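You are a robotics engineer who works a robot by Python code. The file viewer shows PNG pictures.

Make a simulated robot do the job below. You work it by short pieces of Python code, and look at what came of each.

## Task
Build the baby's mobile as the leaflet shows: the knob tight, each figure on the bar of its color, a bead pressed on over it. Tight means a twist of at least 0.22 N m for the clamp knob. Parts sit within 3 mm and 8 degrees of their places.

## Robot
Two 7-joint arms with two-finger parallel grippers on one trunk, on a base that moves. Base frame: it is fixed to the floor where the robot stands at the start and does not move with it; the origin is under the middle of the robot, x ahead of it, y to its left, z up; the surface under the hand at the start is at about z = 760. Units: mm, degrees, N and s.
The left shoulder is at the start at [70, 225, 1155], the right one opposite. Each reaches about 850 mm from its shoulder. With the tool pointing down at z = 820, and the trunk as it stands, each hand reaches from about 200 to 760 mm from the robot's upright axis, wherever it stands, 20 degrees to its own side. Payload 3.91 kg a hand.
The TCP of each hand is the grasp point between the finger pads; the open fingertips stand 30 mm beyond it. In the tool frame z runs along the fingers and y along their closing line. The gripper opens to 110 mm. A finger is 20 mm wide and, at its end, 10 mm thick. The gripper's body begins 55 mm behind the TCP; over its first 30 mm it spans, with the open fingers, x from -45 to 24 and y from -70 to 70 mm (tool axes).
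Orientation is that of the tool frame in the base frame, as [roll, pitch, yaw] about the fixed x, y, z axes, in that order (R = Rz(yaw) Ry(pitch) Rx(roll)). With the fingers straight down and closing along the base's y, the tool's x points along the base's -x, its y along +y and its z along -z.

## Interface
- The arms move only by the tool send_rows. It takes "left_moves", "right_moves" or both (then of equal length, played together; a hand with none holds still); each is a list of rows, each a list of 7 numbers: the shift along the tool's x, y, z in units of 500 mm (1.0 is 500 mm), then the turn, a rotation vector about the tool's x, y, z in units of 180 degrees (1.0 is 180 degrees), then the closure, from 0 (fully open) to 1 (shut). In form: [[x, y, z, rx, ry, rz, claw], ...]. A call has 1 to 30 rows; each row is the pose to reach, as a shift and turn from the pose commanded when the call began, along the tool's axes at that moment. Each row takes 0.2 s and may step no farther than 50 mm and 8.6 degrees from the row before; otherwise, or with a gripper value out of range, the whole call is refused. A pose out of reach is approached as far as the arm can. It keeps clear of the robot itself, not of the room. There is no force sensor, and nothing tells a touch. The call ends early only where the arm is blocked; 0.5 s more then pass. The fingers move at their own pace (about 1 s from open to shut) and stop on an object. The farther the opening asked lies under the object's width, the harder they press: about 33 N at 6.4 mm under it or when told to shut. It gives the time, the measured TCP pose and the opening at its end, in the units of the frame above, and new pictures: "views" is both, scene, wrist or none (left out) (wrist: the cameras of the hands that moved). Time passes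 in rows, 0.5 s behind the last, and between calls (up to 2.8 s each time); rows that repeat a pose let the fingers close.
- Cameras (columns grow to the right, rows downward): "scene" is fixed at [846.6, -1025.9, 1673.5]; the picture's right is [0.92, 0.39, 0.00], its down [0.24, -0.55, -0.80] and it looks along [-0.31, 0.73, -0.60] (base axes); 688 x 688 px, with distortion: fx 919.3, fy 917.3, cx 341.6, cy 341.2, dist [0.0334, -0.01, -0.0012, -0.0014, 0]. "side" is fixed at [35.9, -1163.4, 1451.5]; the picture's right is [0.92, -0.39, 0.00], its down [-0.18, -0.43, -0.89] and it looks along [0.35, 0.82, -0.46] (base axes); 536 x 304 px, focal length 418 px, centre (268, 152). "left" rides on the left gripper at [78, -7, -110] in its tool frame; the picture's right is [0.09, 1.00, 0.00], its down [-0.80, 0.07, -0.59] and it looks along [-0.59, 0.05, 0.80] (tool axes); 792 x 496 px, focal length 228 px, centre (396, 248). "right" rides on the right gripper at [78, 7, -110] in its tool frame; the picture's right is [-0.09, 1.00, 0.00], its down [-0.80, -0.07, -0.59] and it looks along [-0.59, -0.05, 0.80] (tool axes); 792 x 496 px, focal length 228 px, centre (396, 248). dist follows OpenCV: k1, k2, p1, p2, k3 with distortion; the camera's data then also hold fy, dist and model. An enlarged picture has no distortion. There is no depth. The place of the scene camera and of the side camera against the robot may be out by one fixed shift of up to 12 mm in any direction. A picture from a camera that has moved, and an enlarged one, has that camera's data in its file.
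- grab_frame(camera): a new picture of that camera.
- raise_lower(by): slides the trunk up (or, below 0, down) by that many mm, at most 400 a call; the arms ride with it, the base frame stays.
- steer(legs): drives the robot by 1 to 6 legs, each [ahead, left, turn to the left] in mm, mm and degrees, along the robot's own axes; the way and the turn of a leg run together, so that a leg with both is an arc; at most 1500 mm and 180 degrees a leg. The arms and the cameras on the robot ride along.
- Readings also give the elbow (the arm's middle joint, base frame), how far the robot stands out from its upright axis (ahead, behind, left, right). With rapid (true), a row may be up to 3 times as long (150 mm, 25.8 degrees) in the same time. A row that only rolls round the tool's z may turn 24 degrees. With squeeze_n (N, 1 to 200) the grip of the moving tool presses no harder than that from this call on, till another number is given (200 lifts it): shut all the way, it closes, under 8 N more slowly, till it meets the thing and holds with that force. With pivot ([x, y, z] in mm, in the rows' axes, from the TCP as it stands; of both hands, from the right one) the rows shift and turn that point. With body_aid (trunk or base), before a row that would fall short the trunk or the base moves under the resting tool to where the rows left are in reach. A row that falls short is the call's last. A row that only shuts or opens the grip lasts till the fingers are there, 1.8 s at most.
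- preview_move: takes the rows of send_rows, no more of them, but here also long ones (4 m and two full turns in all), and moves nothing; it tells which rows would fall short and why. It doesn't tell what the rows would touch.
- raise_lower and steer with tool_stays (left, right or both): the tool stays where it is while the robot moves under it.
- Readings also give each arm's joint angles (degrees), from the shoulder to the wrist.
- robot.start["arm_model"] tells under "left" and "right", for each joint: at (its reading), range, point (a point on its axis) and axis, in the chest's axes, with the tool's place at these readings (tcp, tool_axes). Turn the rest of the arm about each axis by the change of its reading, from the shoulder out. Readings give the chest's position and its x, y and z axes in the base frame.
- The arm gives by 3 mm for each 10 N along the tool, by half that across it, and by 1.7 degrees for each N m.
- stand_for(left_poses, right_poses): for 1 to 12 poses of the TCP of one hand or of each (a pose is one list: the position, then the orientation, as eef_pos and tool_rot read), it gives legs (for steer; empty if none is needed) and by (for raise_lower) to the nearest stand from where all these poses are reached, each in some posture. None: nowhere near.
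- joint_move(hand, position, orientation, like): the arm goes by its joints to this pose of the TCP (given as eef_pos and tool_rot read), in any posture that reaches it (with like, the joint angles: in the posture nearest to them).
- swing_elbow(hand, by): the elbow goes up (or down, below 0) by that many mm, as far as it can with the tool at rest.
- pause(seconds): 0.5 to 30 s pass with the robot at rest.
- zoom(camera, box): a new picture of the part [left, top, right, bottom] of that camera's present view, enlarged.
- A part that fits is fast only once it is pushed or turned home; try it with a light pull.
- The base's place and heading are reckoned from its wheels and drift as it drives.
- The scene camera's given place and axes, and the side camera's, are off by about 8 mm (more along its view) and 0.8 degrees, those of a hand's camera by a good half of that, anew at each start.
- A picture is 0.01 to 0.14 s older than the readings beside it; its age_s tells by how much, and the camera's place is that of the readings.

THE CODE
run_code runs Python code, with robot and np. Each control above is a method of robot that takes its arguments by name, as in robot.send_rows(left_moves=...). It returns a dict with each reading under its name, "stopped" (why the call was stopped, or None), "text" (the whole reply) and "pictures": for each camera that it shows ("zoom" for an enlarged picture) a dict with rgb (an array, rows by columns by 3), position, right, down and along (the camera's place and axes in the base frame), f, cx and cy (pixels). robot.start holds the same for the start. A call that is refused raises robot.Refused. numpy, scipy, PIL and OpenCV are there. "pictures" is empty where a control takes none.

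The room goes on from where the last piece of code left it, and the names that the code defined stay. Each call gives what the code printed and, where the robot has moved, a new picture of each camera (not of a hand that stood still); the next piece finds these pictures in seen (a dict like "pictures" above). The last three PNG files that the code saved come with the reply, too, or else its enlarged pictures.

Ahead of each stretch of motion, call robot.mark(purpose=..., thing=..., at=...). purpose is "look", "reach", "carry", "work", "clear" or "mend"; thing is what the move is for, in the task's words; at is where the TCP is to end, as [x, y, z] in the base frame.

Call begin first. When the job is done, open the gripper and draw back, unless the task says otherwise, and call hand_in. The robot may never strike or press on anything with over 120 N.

Request:
begin()

```text
The code runs in /workdir/runs/start0.
clock: 0.0
left_eef_pos: [480.0, 98.2, 1026.4]
left_tool_rot: [180.0, 0.0, 179.9]
left_opening: 109.8
left_joint angles: [122.9, 25.4, -107.9, 96.8, -83.7, 28.7, 158.3]
left_elbow: [309.6, 335.6, 1300.2]
right_eef_pos: [387.3, -217.3, 1029.3]
right_tool_rot: [-180.0, 0.0, 180.0]
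right_opening: 109.9
right_joint angles: [139.7, 51.9, -118.7, 124.8, -83.8, 30.6, 157.1]
right_elbow: [208.6, -451.8, 1301.7]
trunk travel left (down, up): [-650.0, 290.0]
robot x, y, heading: [-1.6, -0.8, 0.2]
stands out: [530.0, 265.0, 407.0, 525.0]
chest position: [3.8, -0.5, 1154.5]
chest axes: [[1.0, 0.0, -0.0039], [0.0, 1.0, 0.0007], [0.0039, -0.0007, 1.0]]
at 0 s; pictures: scene, right, left, side
```

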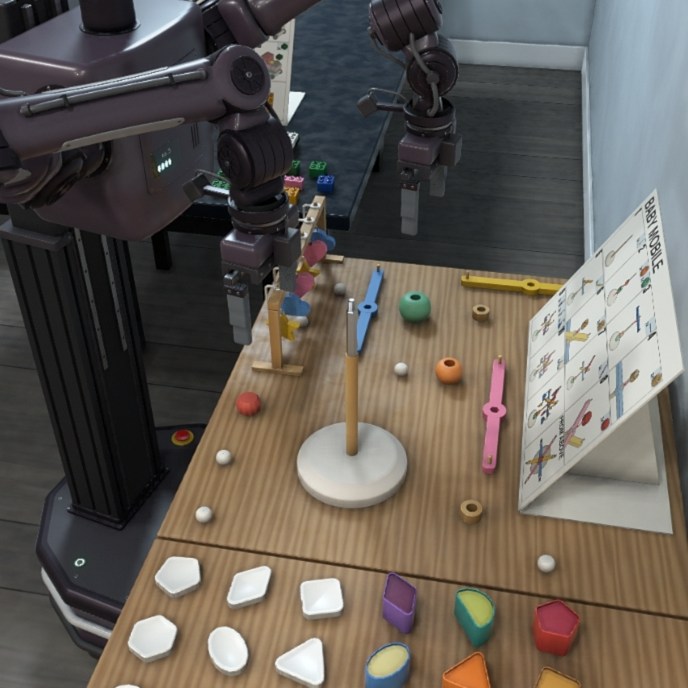

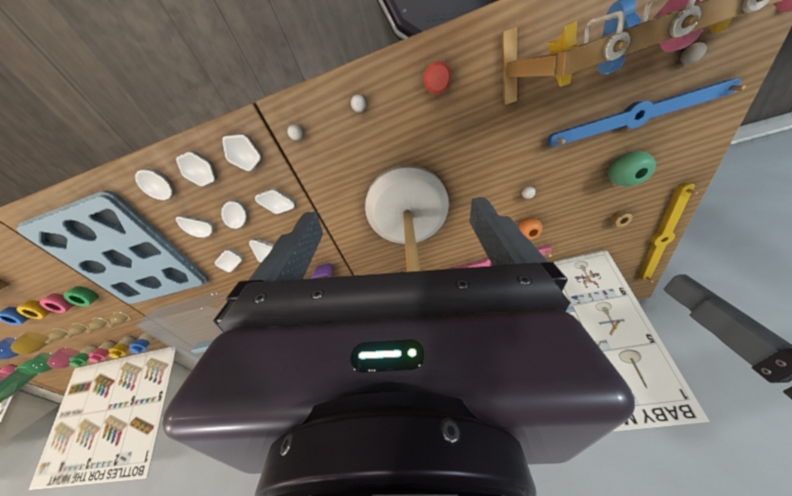

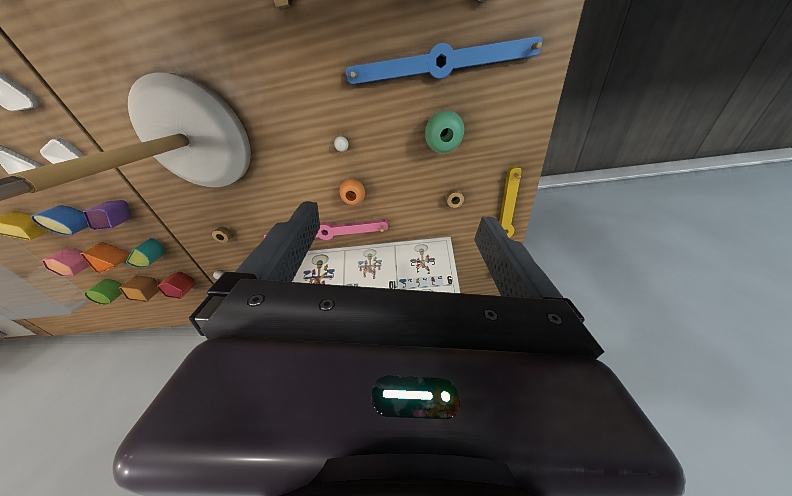

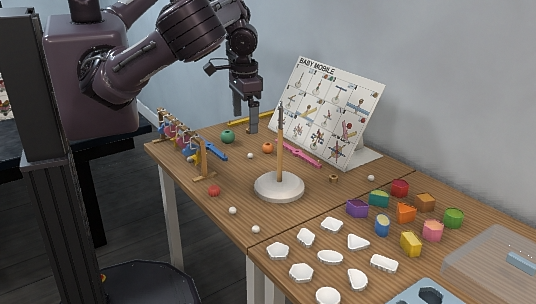

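```python
import os
from PIL import Image
print(robot.start.keys())
print(robot.start['arm_model'])
for k,v in robot.start['pictures'].items():
    print(k,{a:b for a,b in v.items() if a!='rgb'})
r=robot.zoom(camera='side',box=[265,50,395,180])
r=robot.zoom(camera='scene',box=[490,180,688,520])
print(r['text'])
```

```text
dict_keys(['stopped', 'text', 'clock', 'left_eef_pos', 'left_tool_rot', 'left_opening', 'left_joint angles', 'left_elbow', 'right_eef_pos', 'right_tool_rot', 'right_opening', 'right_joint angles', 'right_elbow', 'trunk travel left (down, up)', 'robot x, y, heading', 'stands out', 'chest position', 'chest axes', 'pictures', 'arm_model'])
{'left': {'at': [122.9, 25.39, -107.93, 96.78, -83.73, 28.72, 158.29], 'range': [[-66.0, 170.0], [-23.0, 147.0], [-147.0, 147.0], [2.0, 144.0], [-84.0, 84.0], [-115.0, 115.0], [-172.0, 172.0]], 'point': [[65.5, 155.8, 0.3], [65.5, 225.8, 0.3], [133.6, 264.4, 44.7], [302.7, 337.3, 147.6], [437.8, 86.1, 131.0], [471.7, 99.4, 65.5], [472.1, 99.3, 10.5]], 'axis': [[0.0, -1.0, 0.0007], [-0.5464, 0.0006, 0.8375], [-0.7566, -0.4291, -0.4934], [0.4093, 0.2776, -0.8691], [-0.8115, -0.3247, -0.4859], [-0.3698, 0.9291, -0.0032], [-0.0069, 0.0007, 1.0]], 'slides': [False, False, False, False, False, False, False], 'tcp': [473.0, 99.3, -124.5], 'tool_axes': [[-1.0, 0.0001, -0.0069], [0.0001, 1.0, -0.0007], [0.0069, -0.0007, -1.0]]}, 'right': {'at': [139.75, 51.86, -118.71, 124.82, -83.81, 30.57, 157.06], 'range': [[-66.0, 170.0], [-23.0, 147.0], [-147.0, 147.0], [2.0, 144.0], [-84.0, 84.0], [-115.0, 115.0], [-172.0, 172.0]], 'point': [[65.5, -154.2, 0.6], [65.5, -224.2, 0.6], [101.3, -295.0, 43.2], [200.9, -449.2, 147.0], [341.9, -201.3, 131.5], [377.4, -216.2, 67.1], [377.8, -216.2, 12.1]], 'axis': [[0.0, -1.0, 0.0007], [0.7657, -0.0004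, -0.6432], [0.3972, -0.7862, 0.4734], [-0.4286, 0.2972, 0.8532], [0.7894, -0.3361, 0.5136], [0.3907, 0.9205, 0.0019], [0.0061, -0.0005, -1.0]], 'slides': [False, False, False, False, False, False, False], 'tcp': [378.6, -216.3, -122.9], 'tool_axes': [[-1.0, 0.0009, -0.0061], [0.0009, 1.0, -0.0005], [0.0061, -0.0005, -1.0]]}}
scene {'position': array([  846.6, -1025.9,  1673.5]), 'right': array([0.9193, 0.3936, 0.    ]), 'down': array([ 0.2371, -0.5536, -0.7983]), 'along': array([-0.3142,  0.7339, -0.6023]), 'f': 919.3, 'cx': 341.6, 'cy': 341.2, 'fy': 917.3, 'dist': array([ 0.0334, -0.01  , -0.0012, -0.0014,  0.    ]), 'model': 'radial', 'age_s': 0.105}
right {'position': array([ 310. , -210.6, 1138.9]), 'right': array([0.0888, 0.996 , 0.0012]), 'down': array([ 0.8018, -0.0722,  0.5932]), 'along': array([ 0.5909, -0.0518, -0.805 ]), 'f': 228.1, 'cx': 396.0, 'cy': 248.0, 'age_s': 0.086}
left {'position': array([ 403. ,   90.9, 1137.3]), 'right': array([-8.770e-02,  9.961e-01,  3.000e-04]), 'down': array([0.8016, 0.0704, 0.5936]), 'along': array([ 0.5914,  0.0522, -0.8047]), 'f': 228.1, 'cx': 396.0, 'cy': 248.0, 'age_s': 0.091}
side {'position': array([   35.9, -1163.4,  1451.5]), 'right': array([ 0.9204, -0.3909,  0.    ]), 'down': array([-0.1815, -0.4273, -0.8857]), 'along': array([ 0.3462,  0.8152, -0.4643]), 'f': 417.6, 'cx': 268.0, 'cy': 152.0, 'age_s': 0.109}
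2.02 times; it has an f, cx and cy of its own
at 0 s; pictures: 002_zoom.png, 003_zoom.png
```

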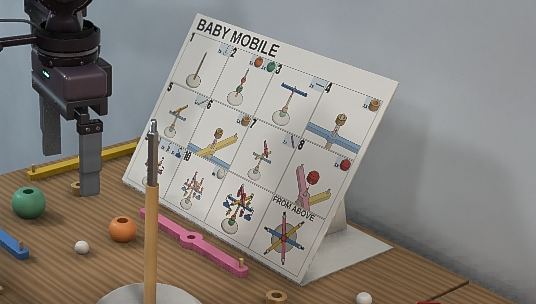

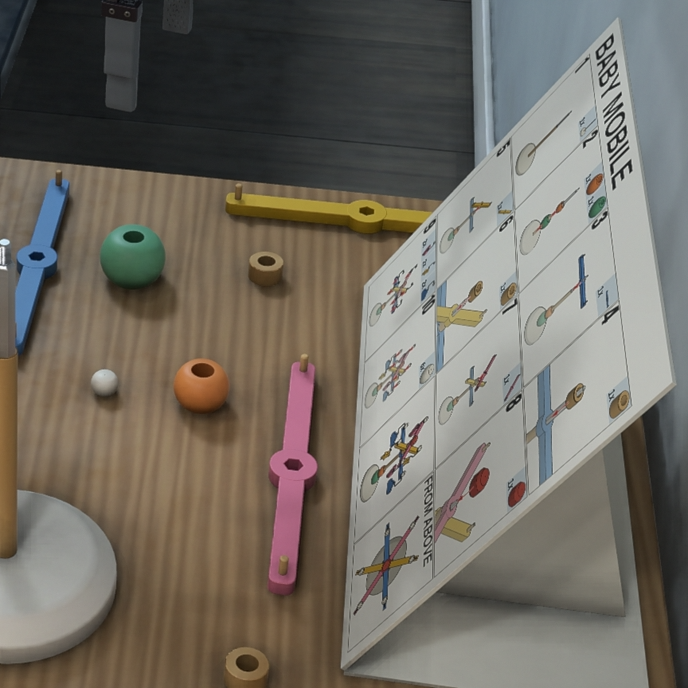

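```python
import cv2
def pix_ray(cam,u,v):
    if 'dist' in cam and cam.get('dist') is not None:
        K=np.array([[cam['f'],0,cam['cx']],[0,cam.get('fy',cam['f']),cam['cy']],[0,0,1]])
        p=cv2.undistortPoints(np.array([[[u,v]]],dtype=np.float64),K,np.array(cam['dist']))[0,0]
        x,y=p
    else:
        x=(u-cam['cx'])/cam['f']; y=(v-cam['cy'])/cam.get('fy',cam['f'])
    d=np.array(cam['along'])+x*np.array(cam['right'])+y*np.array(cam['down'])
    return np.array(cam['position'],float),d/np.linalg.norm(d)
def on_z(cam,u,v,z):
    o,d=pix_ray(cam,u,v); return o+d*(z-o[2])/d[2]
def proj(cam,P):
    P=np.atleast_2d(np.array(P,float))-np.array(cam['position'])
    x=P@np.array(cam['right']);y=P@np.array(cam['down']);z=P@np.array(cam['along'])
    x=x/z;y=y/z
    if 'dist' in cam and cam.get('dist') is not None:
        k1,k2,p1,p2,k3=cam['dist'];r2=x*x+y*y;k=1+k1*r2+k2*r2**2+k3*r2**3
        x,y=x*k+2*p1*x*y+p2*(r2+2*x*x), y*k+p1*(r2+2*y*y)+2*p2*x*y
    return np.stack([cam['cx']+cam['f']*x,cam['cy']+cam.get('fy',cam['f'])*y],-1)
def tri(obs):
    A=np.zeros((3,3));b=np.zeros(3);rs=[]
    for cam,u,v in obs:
        o,d=pix_ray(cam,u,v);M=np.eye(3)-np.outer(d,d);A+=M;b+=M@o;rs.append((o,M))
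    P=np.linalg.solve(A,b)
    return P,[round(float(np.linalg.norm(M@(P-o))),1) for o,M in rs]
S0=robot.start['pictures']
def Z(cam,box):
    return robot.zoom(camera=cam,box=[int(b) for b in box])['pictures']['zoom']
# mosaic with high zoom
def mosaic(camname,box,tile,scale=6):
    x0,y0,x1,y1=box
    base=S0[camname]
    tiles=[]
    for y in range(y0,y1,tile[1]-6):
        for x in range(x0,x1,tile[0]-6):
            W=base['rgb'].shape[1];H=base['rgb'].shape[0]
            xa=min(x,W-tile[0]);ya=min(y,H-tile[1])
            tiles.append(Z(camname,[xa,ya,xa+tile[0],ya+tile[1]]))
    return tiles
t_scene=mosaic('scene',[510,180,688,520],(114,114))
print(len(t_scene),t_scene[0]['rgb'].shape,{a:b for a,b in t_scene[0].items() if a!='rgb'})
t_side=mosaic('side',[265,50,390,175],(88,50))
print(len(t_side),t_side[0]['rgb'].shape)
# leaflet corners
c={'TL':((654,189),(299.5,56)),'TR':((683,370),(384,84)),'BR':((519,510),(344,170)),'BL':((529,322),(268,128))}
for k,(a,b) in c.items():
    print(k,tri([(S0['scene'],*a),(S0['side'],*b)]))
```

```text
8 (688, 688, 3) {'position': array([  846.6, -1025.9,  1673.5]), 'right': array([0.9193, 0.3936, 0.    ]), 'down': array([ 0.2371, -0.5536, -0.7983]), 'along': array([-0.3142,  0.7339, -0.6023]), 'f': 5545.1, 'cx': -1013.1, 'cy': 972.1, 'age_s': 0.105}
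6 (304, 536, 3)
TL (array([ 789.2759871 ,  294.55640962, 1023.37704225]), [1.9, 1.9])
TR (array([ 881.01793281, -126.61824204, 1021.7521885 ]), [2.2, 2.2])
BR (array([ 732.94042991, -162.81261942,  759.40981537]), [0.7, 0.7])
BL (array([641.06838345, 266.60914236, 751.8799511 ]), [4.1, 4.1])
at 0 s; pictures: 015_zoom.png, 016_zoom.png, 017_zoom.png
```

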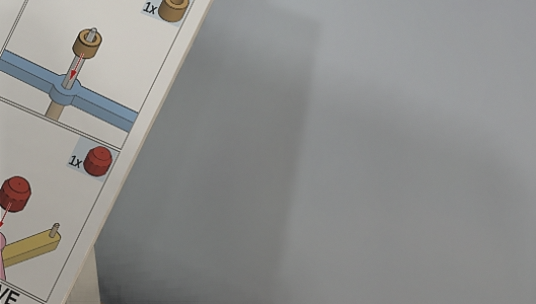

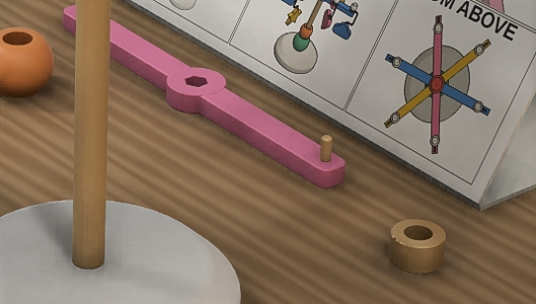

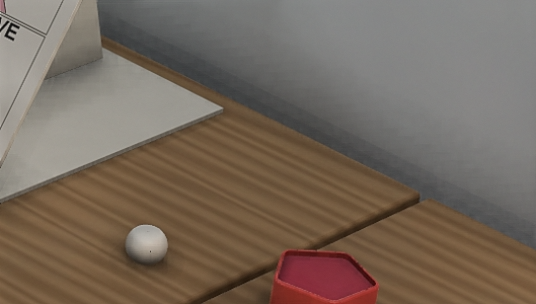

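```python
def rect(tiles,TL,TR,BR,BL,W,H,camname):
    # homography from corners in base picture
    base=S0[camname]
    def nrm(u,v):
        o,d=pix_ray(base,u,v);R=np.array([base['right'],base['down'],base['along']]);q=R@d;return q[:2]/q[2]
    src=np.float32([[0,0],[W,0],[W,H],[0,H]]);dst=np.float32([nrm(*p) for p in (TL,TR,BR,BL)])
    Hm=cv2.getPerspectiveTransform(src,dst)
    xs,ys=np.meshgrid(np.arange(W),np.arange(H));q=np.stack([xs,ys,np.ones_like(xs)],-1)@Hm.T
    x=q[...,0]/q[...,2];y=q[...,1]/q[...,2]
    out=np.zeros((H,W,3),np.uint8)
    for t in tiles:
        u=(t['cx']+t['f']*x).astype(np.float32);v=(t['cy']+t.get('fy',t['f'])*y).astype(np.float32)
        h,w=t['rgb'].shape[:2];m=(u>2)&(u<w-3)&(v>2)&(v<h-3)
        im=cv2.remap(np.ascontiguousarray(t['rgb']),u,v,cv2.INTER_CUBIC);out[m]=im[m]
    return out
A=rect(t_scene,(654,189),(683,370),(519,510),(529,322),1760,1240,'scene')
B=rect(t_side,(299.5,56),(384,84),(344,170),(268,128),1760,1240,'side')
Image.fromarray(A).save('leafA.png');Image.fromarray(B).save('leafB.png')
```

```text
at 0 s; pictures: leafA.png, leafB.png
```

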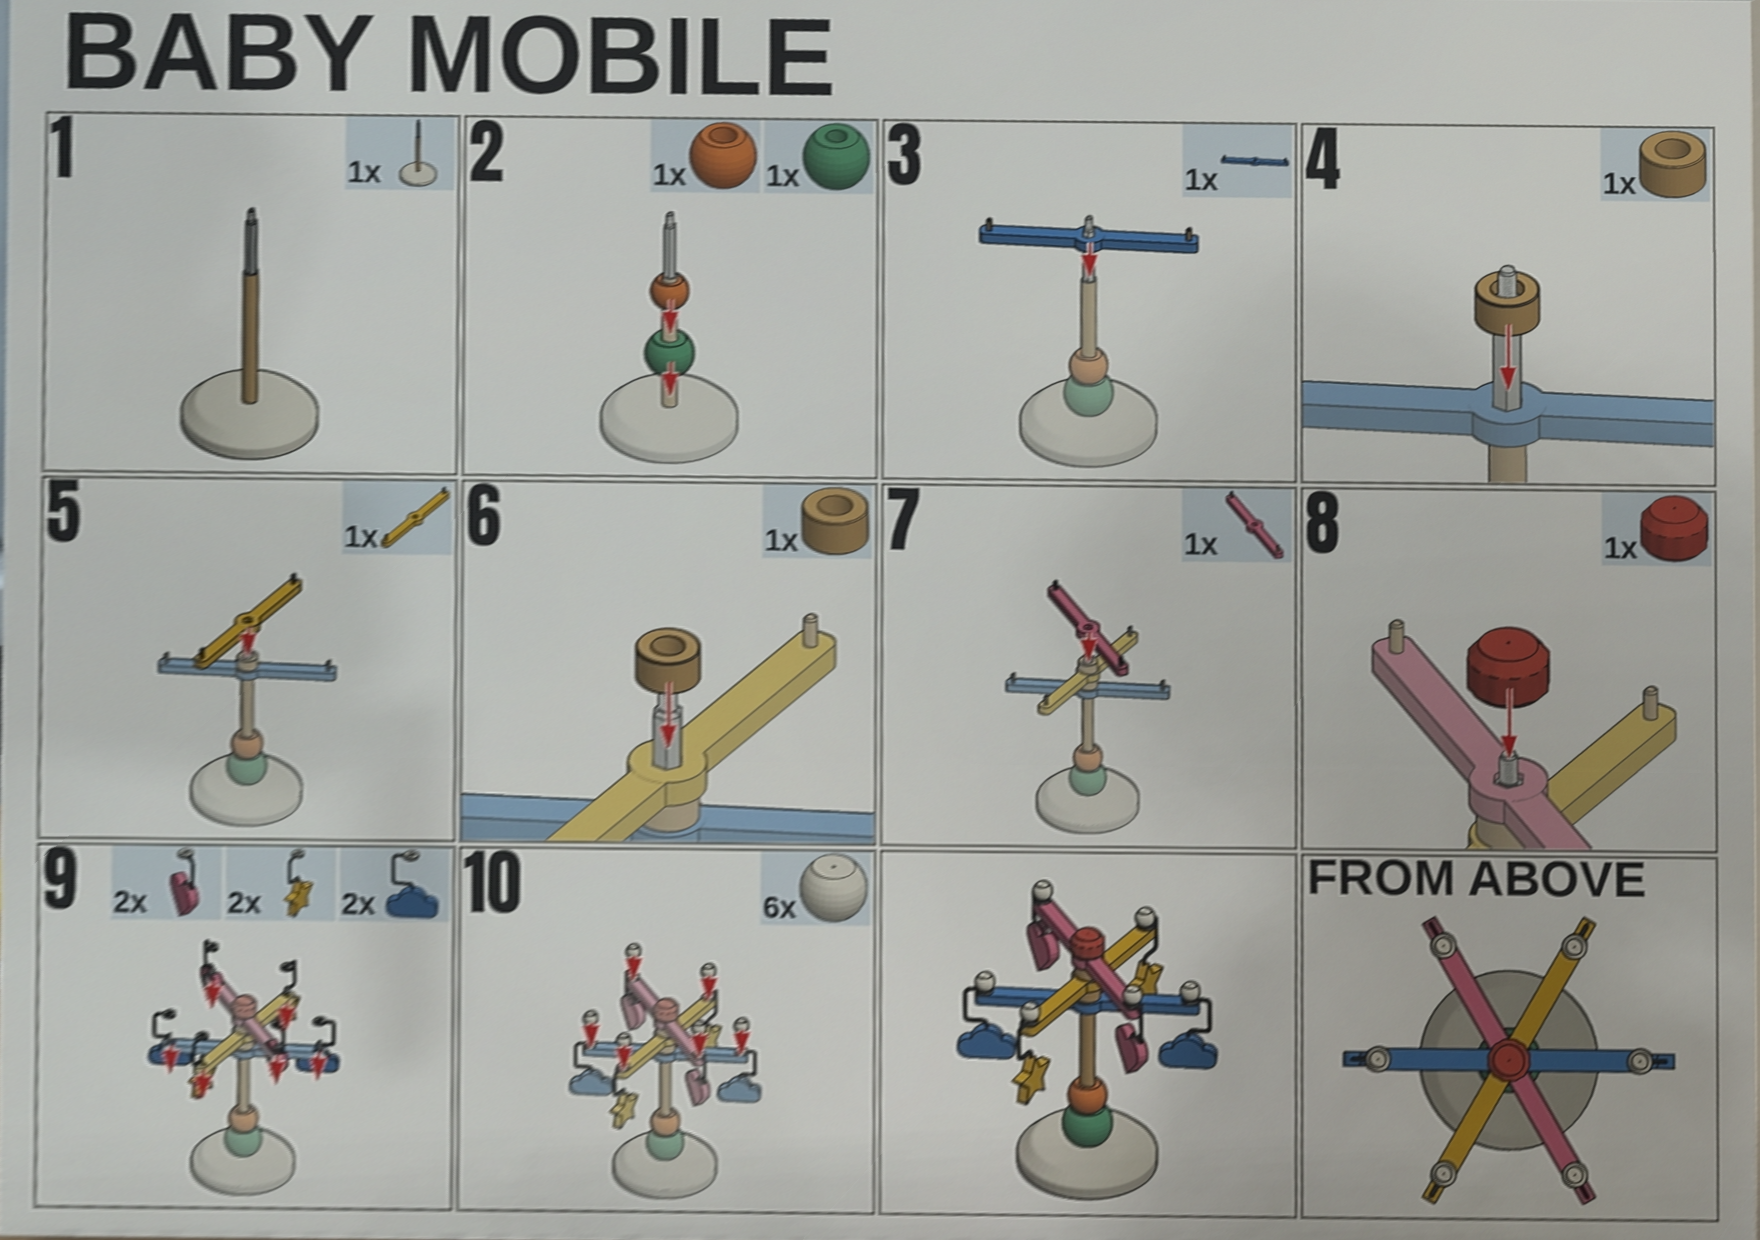

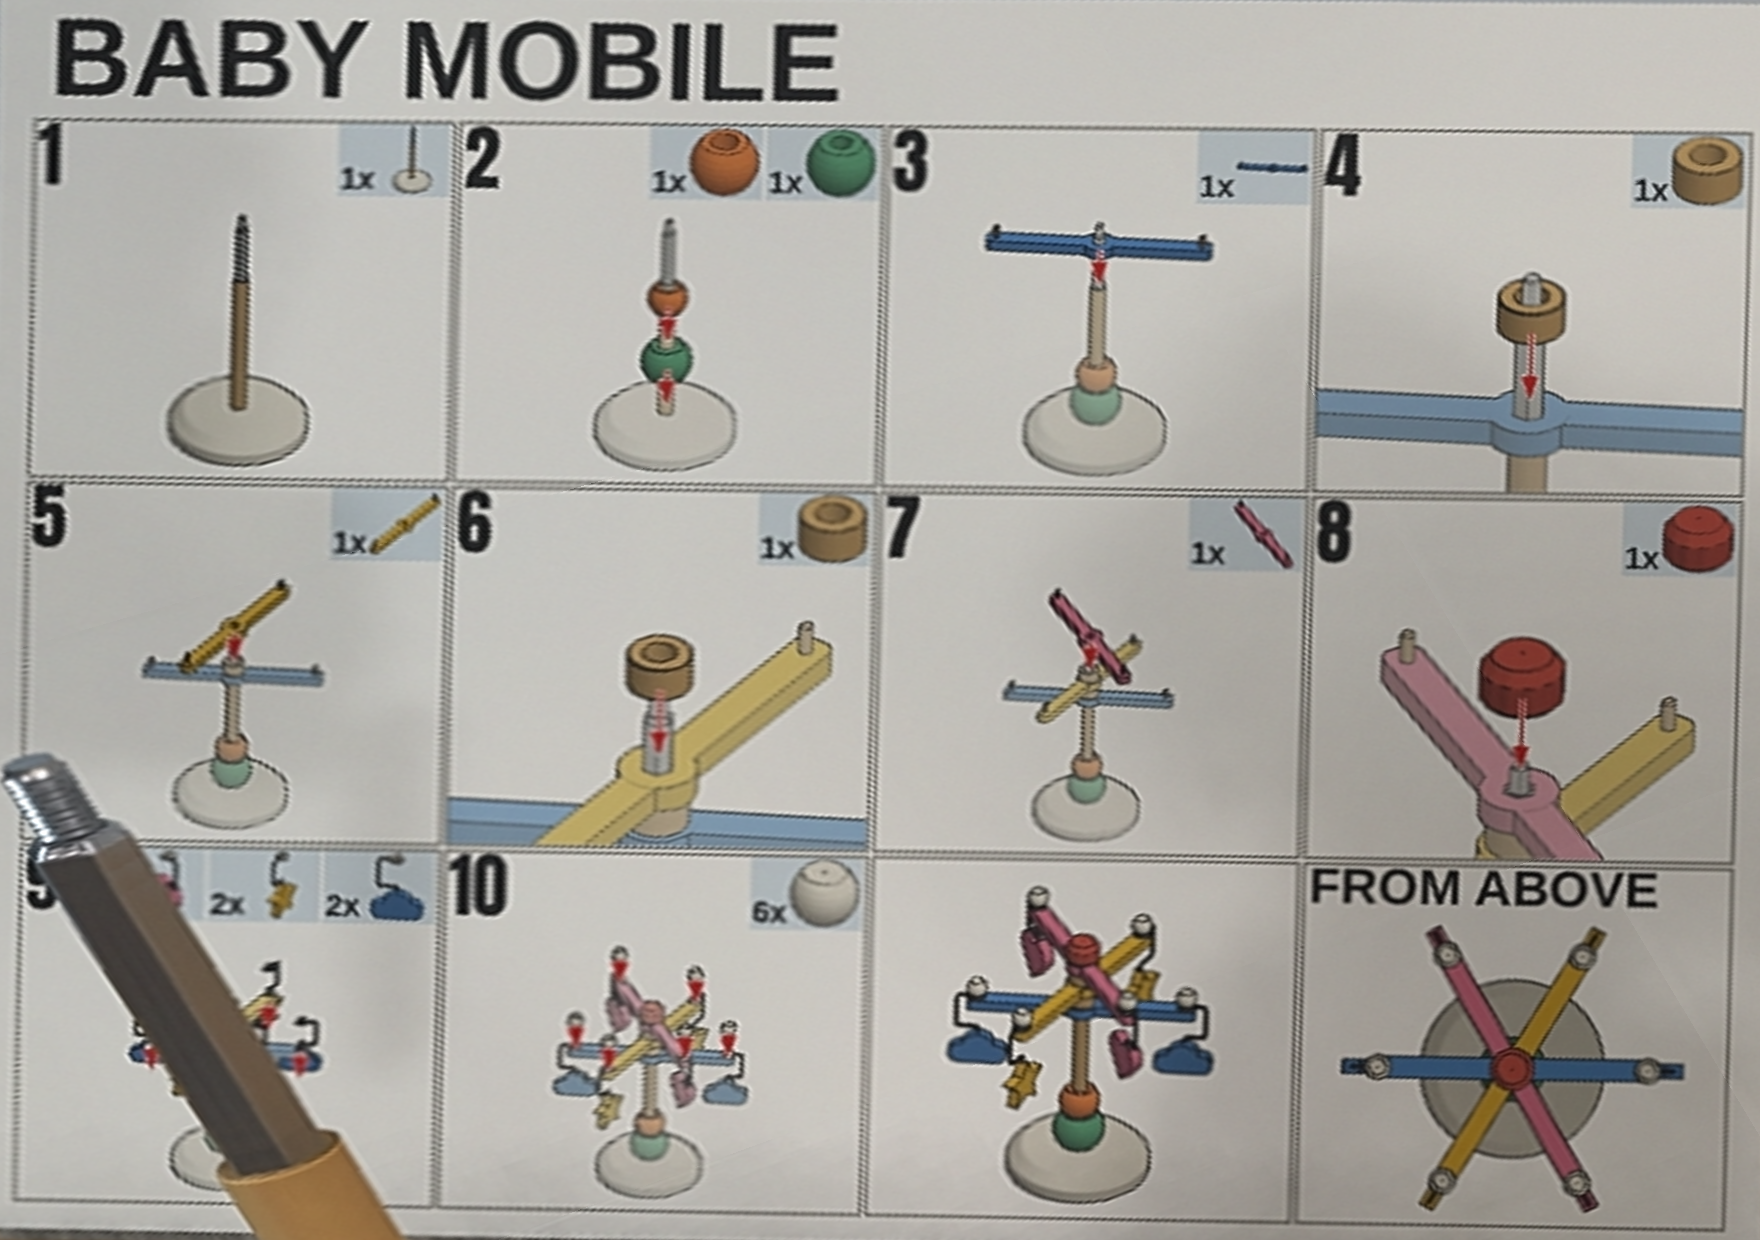

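```python
Image.fromarray(cv2.resize(A[850:1220,880:1720],None,fx=2,fy=2,interpolation=cv2.INTER_CUBIC)).save('l1.png')
z1=Z('scene',[235,185,375,395]); Image.fromarray(z1['rgb']).save('z1.png')
z2=Z('side',[135,100,255,205]); Image.fromarray(cv2.resize(z2['rgb'],None,fx=2,fy=2,interpolation=cv2.INTER_CUBIC)).save('z2.png')
print(z1['rgb'].shape,z2['rgb'].shape)
```

```text
(688, 688, 3) (304, 536, 3)
at 0 s; pictures: l1.png, z1.png, z2.png
```

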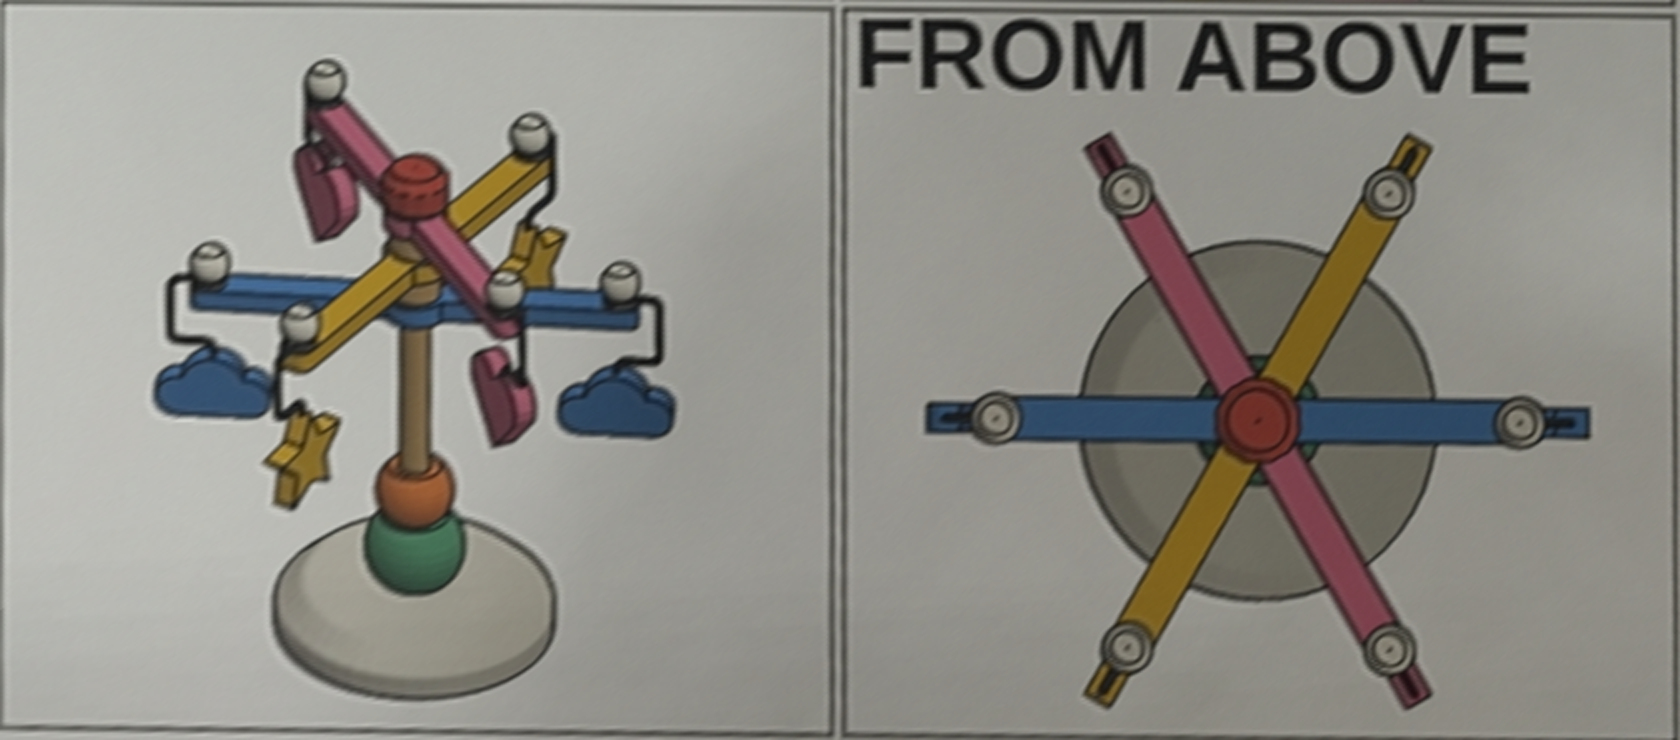

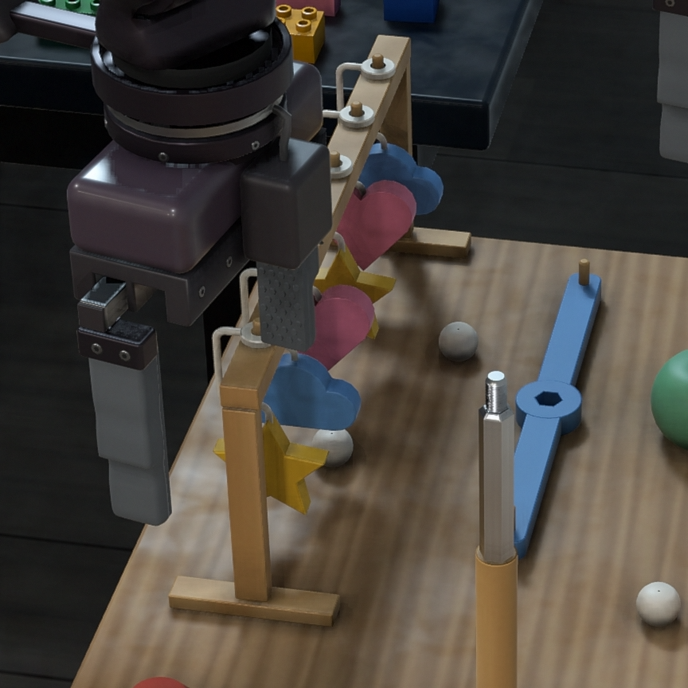

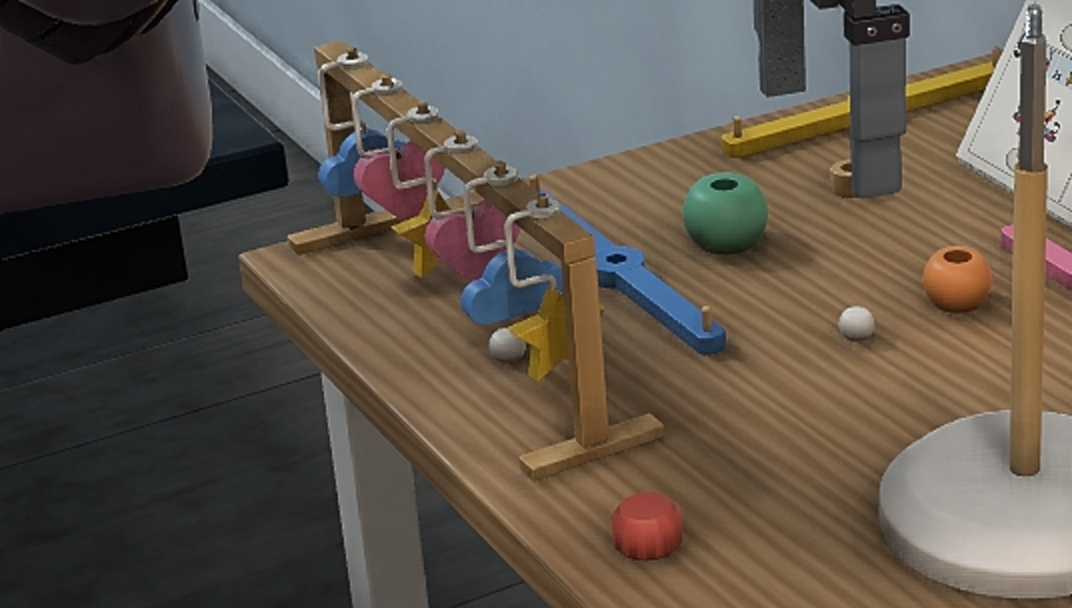

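```python
z1=Z('right',[490,0,792,190]); Image.fromarray(cv2.resize(z1['rgb'],None,fx=2,fy=2,interpolation=cv2.INTER_CUBIC)).save('z1.png')
z2=Z('left',[300,0,570,240]); Image.fromarray(cv2.resize(z2['rgb'],None,fx=2,fy=2,interpolation=cv2.INTER_CUBIC)).save('z2.png')
z3=Z('scene',[320,280,390,370]); Image.fromarray(z3['rgb']).save('z3.png')
```

```text
at 0 s; pictures: z1.png, z2.png, z3.png
```

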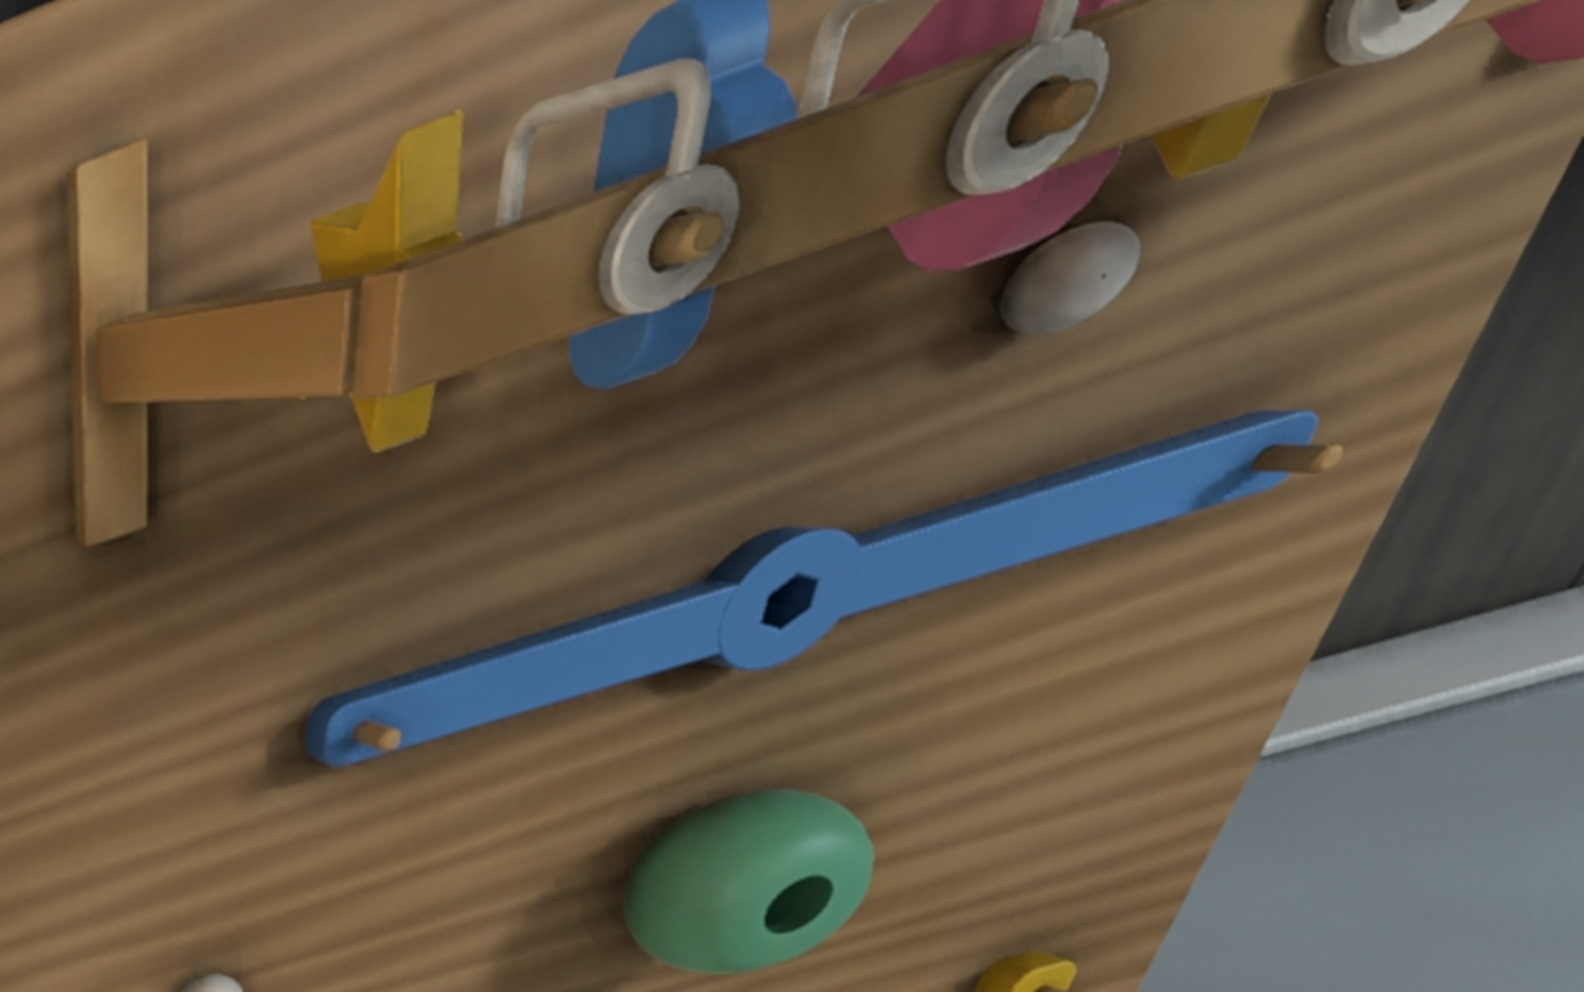

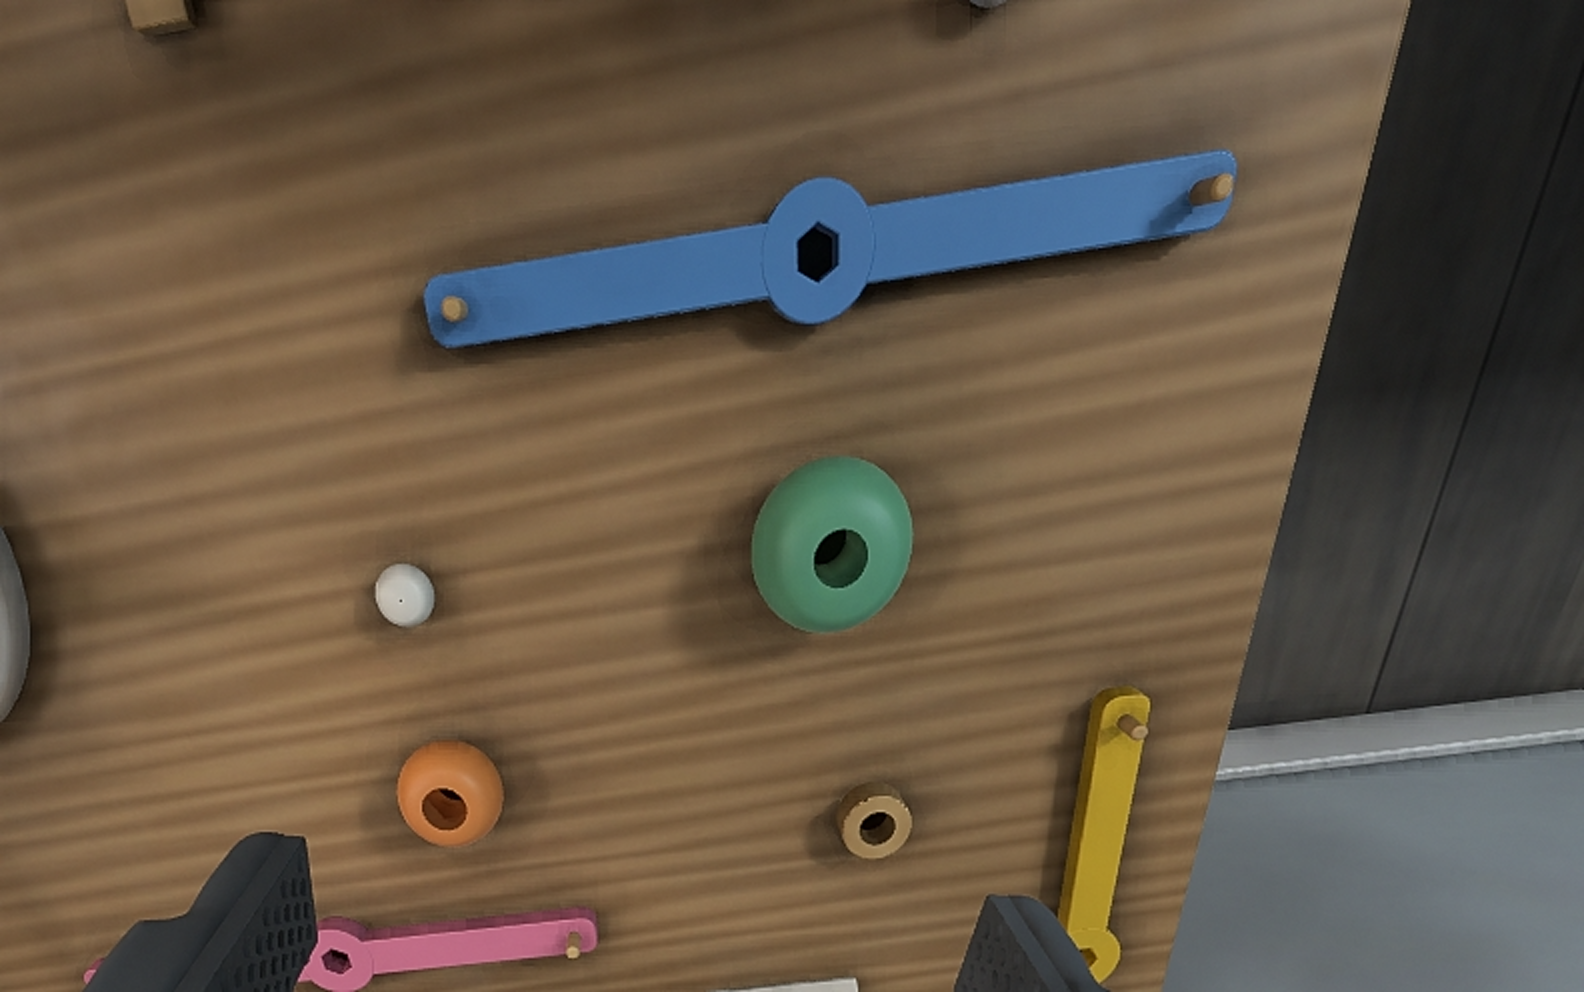

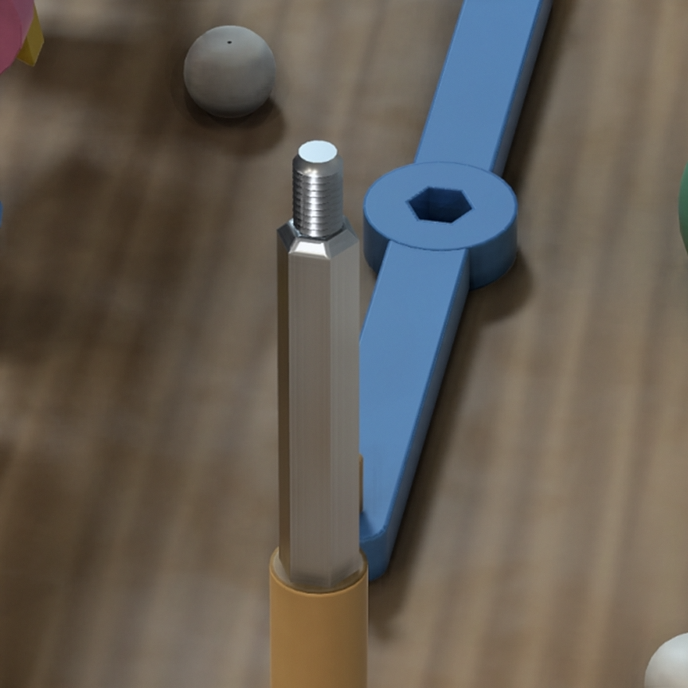

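```python
import time
print(os.cpu_count())
from scipy.spatial.transform import Rotation as Rot
from scipy.optimize import least_squares
from scipy import ndimage
def Rm(rpy): return Rot.from_euler('xyz',rpy,degrees=True).as_matrix()
def rpy(R): return Rot.from_matrix(R).as_euler('xyz',degrees=True)
print(robot.start['left_eef_pos'],robot.start['left_tool_rot'],type(robot.start['left_eef_pos']))
t=time.time(); z=Z('left',[400,30,532,113]); print(time.time()-t,{a:b for a,b in z.items() if a!='rgb'})
t=time.time(); z2=Z('left',[400,30,532,113]); print(time.time()-t,np.abs(z['rgb'].astype(int)-z2['rgb']).mean(),{a:b for a,b in z2.items() if a!='rgb'})
print([m for m in dir(robot) if not m.startswith('_')])
pts={'posttop':((352.5,299.5),(280,107)),'knob':((248,398),(214,188)),'b1':((223,456),(233,210.5)),'b2':((204,514),(256,229)),'b3':((546,563),(371,178)),'b4':((401,369),(249.5,155.5)),
'green':((415,297),(227,131.5)),'orange':((449,363),(267.5,144)),'sp2':((471,506),(333.5,176)),'bluehub':((368,306),(208,144.5)),'pinkhub':((494,409),(297,151.5)),'postbase':((352,453),(279,181))}
for k,(a,b) in pts.items():
    P,e=tri([(S0['scene'],*a),(S0['side'],*b)]);print(k,P.round(1),e)
```

```text
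2
[480.0, 98.2, 1026.4] [180.0, 0.0, 179.9] <class 'list'>
0.7155137062072754 {'position': array([ 403. ,   90.9, 1137.3]), 'right': array([-8.770e-02,  9.961e-01,  3.000e-04]), 'down': array([0.8016, 0.0704, 0.5936]), 'along': array([ 0.5914,  0.0522, -0.8047]), 'f': 1363.3, 'cx': -22.3, 'cy': 1302.7, 'age_s': 0.091}
0.3505256175994873 9.66322584039318 {'position': array([ 403. ,   90.9, 1137.3]), 'right': array([-8.770e-02,  9.961e-01,  3.000e-04]), 'down': array([0.8016, 0.0704, 0.5936]), 'along': array([ 0.5914,  0.0522, -0.8047]), 'f': 1363.3, 'cx': -22.3, 'cy': 1302.7, 'age_s': 0.091}
['Refused', 'start']
posttop [ 492.9 -164.3 1025.9] [7.7, 7.7]
knob [ 302.9 -113.6  769.2] [2.2, 2.2]
b1 [ 323.2 -229.   757.7] [3.2, 3.2]
b2 [ 352.6 -333.2  757.3] [2.2, 2.2]
b3 [ 786.4 -236.9  758.5] [1.9, 1.9]
b4 [484.3  60.8 755.7] [0.8, 0.8]
green [452.2 213.2 790.2] [1.0, 1.0]
orange [558.4  73.2 781.4] [1.2, 1.2]
sp2 [ 674.7 -190.4  767. ] [2.5, 2.5]
bluehub [372.1 199.5 757.8] [1.4, 1.4]
pinkhub [648.6  16.9 760.8] [2.5, 2.5]
postbase [ 495.  -167.6  777.2] [1.0, 1.0]
at 0 s; pictures: 023_zoom.png, 024_zoom.png
```

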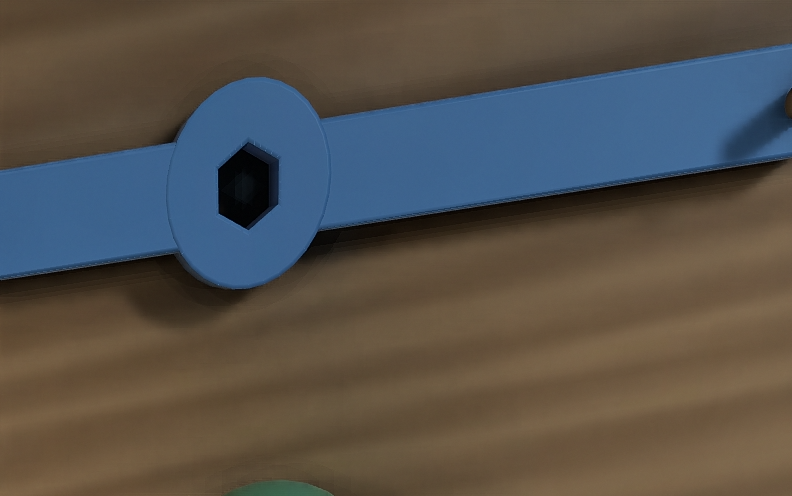

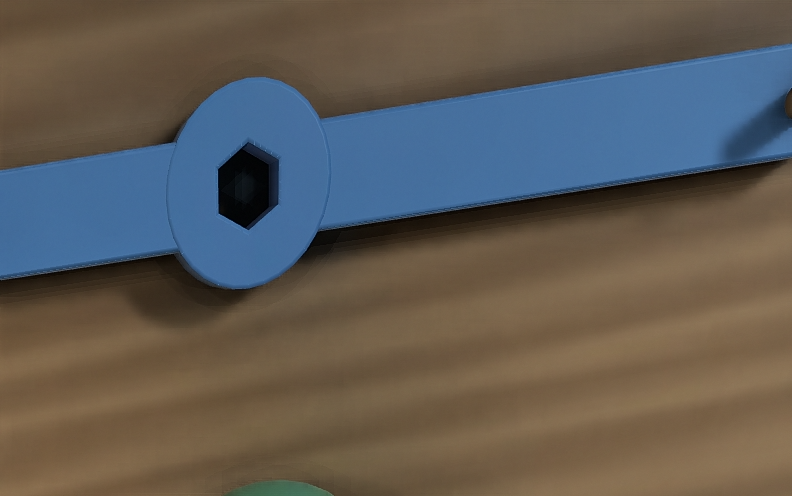

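```python
import pickle
SZ={'scene':(688,688),'side':(536,304),'left':(792,496),'right':(792,496)}
NOM={}   # nominal hand-camera mounts
def tool(st,h): return np.array(st[h+'_eef_pos'],float),Rm(st[h+'_tool_rot'])
for h in ('left','right'):
    p,R=tool(robot.start,h);c=S0[h]
    NOM[h]=(R.T@(c['position']-p),R.T@np.array([c['right'],c['down'],c['along']]).T)
    print(h,NOM[h][0].round(2),NOM[h][1].T.round(4))
def tile_at(cam,u,v,zoom=6):
    W,H=SZ[cam];w=int(round(W/zoom));hh=int(round(H/zoom))
    x=int(np.clip(round(u-w/2),0,W-w));y=int(np.clip(round(v-hh/2),0,H-hh))
    t=dict(Z(cam,[x,y,x+w,y+hh]));t['cam']=cam
    return t
START={}
def cover(cam,box,ov=0.35):
    W,H=SZ[cam];w=W/6;hh=H/6
    us=np.linspace(box[0]+w/2,box[2]-w/2,max(1,int(np.ceil((box[2]-box[0]-w)/(w*(1-ov))))+1))
    vs=np.linspace(box[1]+hh/2,box[3]-hh/2,max(1,int(np.ceil((box[3]-box[1]-hh)/(hh*(1-ov))))+1))
    return [tile_at(cam,u,v) for v in vs for u in us]
t=time.time()
START['scene']=cover('scene',[185,150,600,590])
START['side']=cover('side',[140,80,390,245])
print(time.time()-t)
START['left']=cover('left',[0,0,570,310])
START['right']=cover('right',[230,0,792,300])
print(time.time()-t,{k:len(v) for k,v in START.items()})
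Image.fromarray(START['left'][0]['rgb'][:20,:20]).save('dummy.png')
```

```text
left [  76.99   -7.43 -110.9 ] [[ 8.940e-02  9.959e-01 -3.000e-04]
 [-8.015e-01  7.180e-02 -5.936e-01]
 [-5.913e-01  5.320e-02  8.047e-01]]
right [  77.3    6.7 -109.6] [[-0.0888  0.996  -0.0012]
 [-0.8018 -0.0722 -0.5932]
 [-0.5909 -0.0518  0.805 ]]
33.7784161567688
80.31358027458191 {'scene': 36, 'side': 20, 'left': 42, 'right': 42}
at 0 s; pictures: dummy.png
```

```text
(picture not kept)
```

```python
CORR={k:np.zeros(6) for k in SZ}
def campose(t,corr=None):
    c=(corr or CORR)[t['cam']]
    R0=np.array([t['right'],t['down'],t['along']],float).T
    U,_,Vt=np.linalg.svd(R0);R0=U@Vt
    return np.array(t['position'],float)+R0@c[:3], R0@Rot.from_rotvec(np.radians(c[3:])).as_matrix()
def cc(t,corr=None):
    C,R=campose(t,corr);d={k:v for k,v in t.items()}
    d.update(position=C,right=R[:,0],down=R[:,1],along=R[:,2]);return d
def P2(t,P,corr=None): return proj(cc(t,corr),P)
def ONZ(t,u,v,z): return on_z(cc(t),u,v,z)
def TRI(obs): return tri([(cc(t),u,v) for t,u,v in obs])
for k in S0: S0[k]['cam']=k
OBS=[] # (name,tile,u,v,sigma_px)
rough={'knob':dict(scene=(248,398),side=(214,188),right=(438,73)),
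'b1':dict(scene=(223,457),side=(233,210.5),right=(358.5,103)),
'b2':dict(scene=(204,514),side=(256,229),right=(294.5,132)),
'b3':dict(scene=(546,563),side=(371,178)),
'b4':dict(scene=(401,369),side=(249.5,155.5),right=(528.5,192.5),left=(341.5,144)),
'b5':dict(scene=(340,289),right=(694,53.5)),
'green':dict(scene=(415,297),side=(227,131.5),right=(642,173),left=(446,135)),
'orange':dict(scene=(449,363),side=(267.5,144),left=(350.5,195.5),right=(533,231)),
'sp1':dict(scene=(481,309.5),left=(456,200),right=(625,219.5)),
'sp2':dict(scene=(471,506),side=(333.5,176),left=(219,237)),
'bluehub':dict(scene=(368,306.5),side=(208,144.5),left=(441,61),right=(641,114.5)),
'pinkhub':dict(scene=(494,409),side=(297,151.5),left=(325,232.5)),
'yelhub':dict(scene=(534,284),right=(666,239.5)),
'postbase':dict(scene=(352,453),side=(279,181),right=(407.5,213),left=(184,141))}
def BA(obs,init=None,prior=True,verbose=True,extra=None):
    names=sorted(set(o[0] for o in obs))
    P0={}
    for n in names:
        P0[n]=(init or {}).get(n)
        if P0[n] is None: P0[n]=TRI([(o[1],o[2],o[3]) for o in obs if o[0]==n])[0]
    cams=list(SZ)
    x0=np.concatenate([CORR[c] for c in cams]+[P0[n] for n in names])
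    sig={'scene':[6,6,9,.6,.6,.6],'side':[6,6,9,.6,.6,.6],'left':[3,3,4,.35,.35,.35],'right':[3,3,4,.35,.35,.35]}
    def un(x): return {c:x[6*i:6*i+6] for i,c in enumerate(cams)},{n:x[24+3*i:27+3*i] for i,n in enumerate(names)}
    def f(x):
        co,P=un(x);r=[]
        for n,t,u,v,s in obs: r+=list((P2(t,P[n],co)[0]-[u,v])/s)
        for c in cams: r+=list(co[c]/sig[c])
        if extra: r+=list(extra(P))
        return np.array(r)
    s=least_squares(f,x0,loss='soft_l1',f_scale=2.)
    co,P=un(s.x)
    cov=np.linalg.pinv(s.jac.T@s.jac);sd=np.sqrt(np.diag(cov))
    if verbose:
        for i,c in enumerate(cams): print(c,co[c].round(2),'+-',sd[6*i:6*i+6].round(2))
        for i,n in enumerate(names):
            print(n,P[n].round(1),'+-',sd[24+3*i:27+3*i].round(1),[(o[1]['cam'][:2],round(float(np.linalg.norm(P2(o[1],P[n],co)[0]-[o[2],o[3]])),1)) for o in obs if o[0]==n])
    return co,P
obs=[(n,S0[c],*uv,1.0) for n,d in rough.items() for c,uv in d.items()]
co,PT=BA(obs);CORR.update(co)
```

```text
scene [-0.47  3.98 -1.73 -0.76 -0.44  0.21] +- [5.17 5.48 7.15 0.26 0.23 0.31]
side [ 1.33  1.27  2.49 -0.42  0.66 -0.22] +- [5.23 5.29 7.48 0.26 0.25 0.39]
left [-0.54 -1.43  2.75  0.05 -0.05 -0.04] +- [2.73 2.6  3.43 0.32 0.3  0.25]
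right [ 1.31  1.51 -6.03 -0.12  0.35  0.18] +- [2.53 2.54 3.68 0.3  0.29 0.26]
b1 [ 329.8 -261.8  762.9] +- [3.2 3.1 4.5] [('sc', 0.7), ('si', 0.2), ('ri', 0.6)]
b2 [ 358.  -363.7  764.1] +- [3.2 3.3 4.3] [('sc', 0.1), ('si', 0.1), ('ri', 0.2)]
b3 [ 783.5 -269.8  765.2] +- [4.1 5.2 6.7] [('sc', 0.1), ('si', 0.2)]
b4 [488.8  14.3 762.6] +- [3.3 3.1 4.9] [('sc', 0.0), ('si', 0.7), ('ri', 0.6), ('le', 0.3)]
b5 [315.1 176.9 764.1] +- [3.4 6.  7.3] [('sc', 0.1), ('ri', 0.1)]
bluehub [379.9 144.6 765.8] +- [3.3 3.7 5.7] [('sc', 0.4), ('si', 0.6), ('le', 0.4), ('ri', 0.4)]
green [457.3 162.6 794.9] +- [3.3 3.8 5.5] [('sc', 0.2), ('si', 0.3), ('ri', 0.2), ('le', 0.1)]
knob [ 307.5 -150.9  774.4] +- [3.2 3.  4.9] [('sc', 1.2), ('si', 0.9), ('ri', 1.2)]
orange [559.9  29.9 785.1] +- [3.5 3.1 4.8] [('sc', 0.3), ('si', 0.4), ('le', 0.4), ('ri', 1.0)]
pinkhub [648.2 -24.3 766.8] +- [3.8 3.4 4.8] [('sc', 0.2), ('si', 0.4), ('le', 0.1)]
postbase [ 498.9 -203.4  783.4] +- [3.2 3.  4.3] [('sc', 0.6), ('si', 0.6), ('ri', 0.5), ('le', 0.4)]
sp1 [559.6 207.6 768.3] +- [3.8 4.3 5.8] [('sc', 0.3), ('le', 0.5), ('ri', 0.3)]
sp2 [ 673.5 -224.2  772.9] +- [3.7 3.4 4.5] [('sc', 0.4), ('si', 0.4), ('le', 0.5)]
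yelhub [620.8 323.8 762. ] +- [4.3 6.1 6.6] [('sc', 0.2), ('ri', 0.2)]
at 0 s; pictures: none, as the robot has not moved
```

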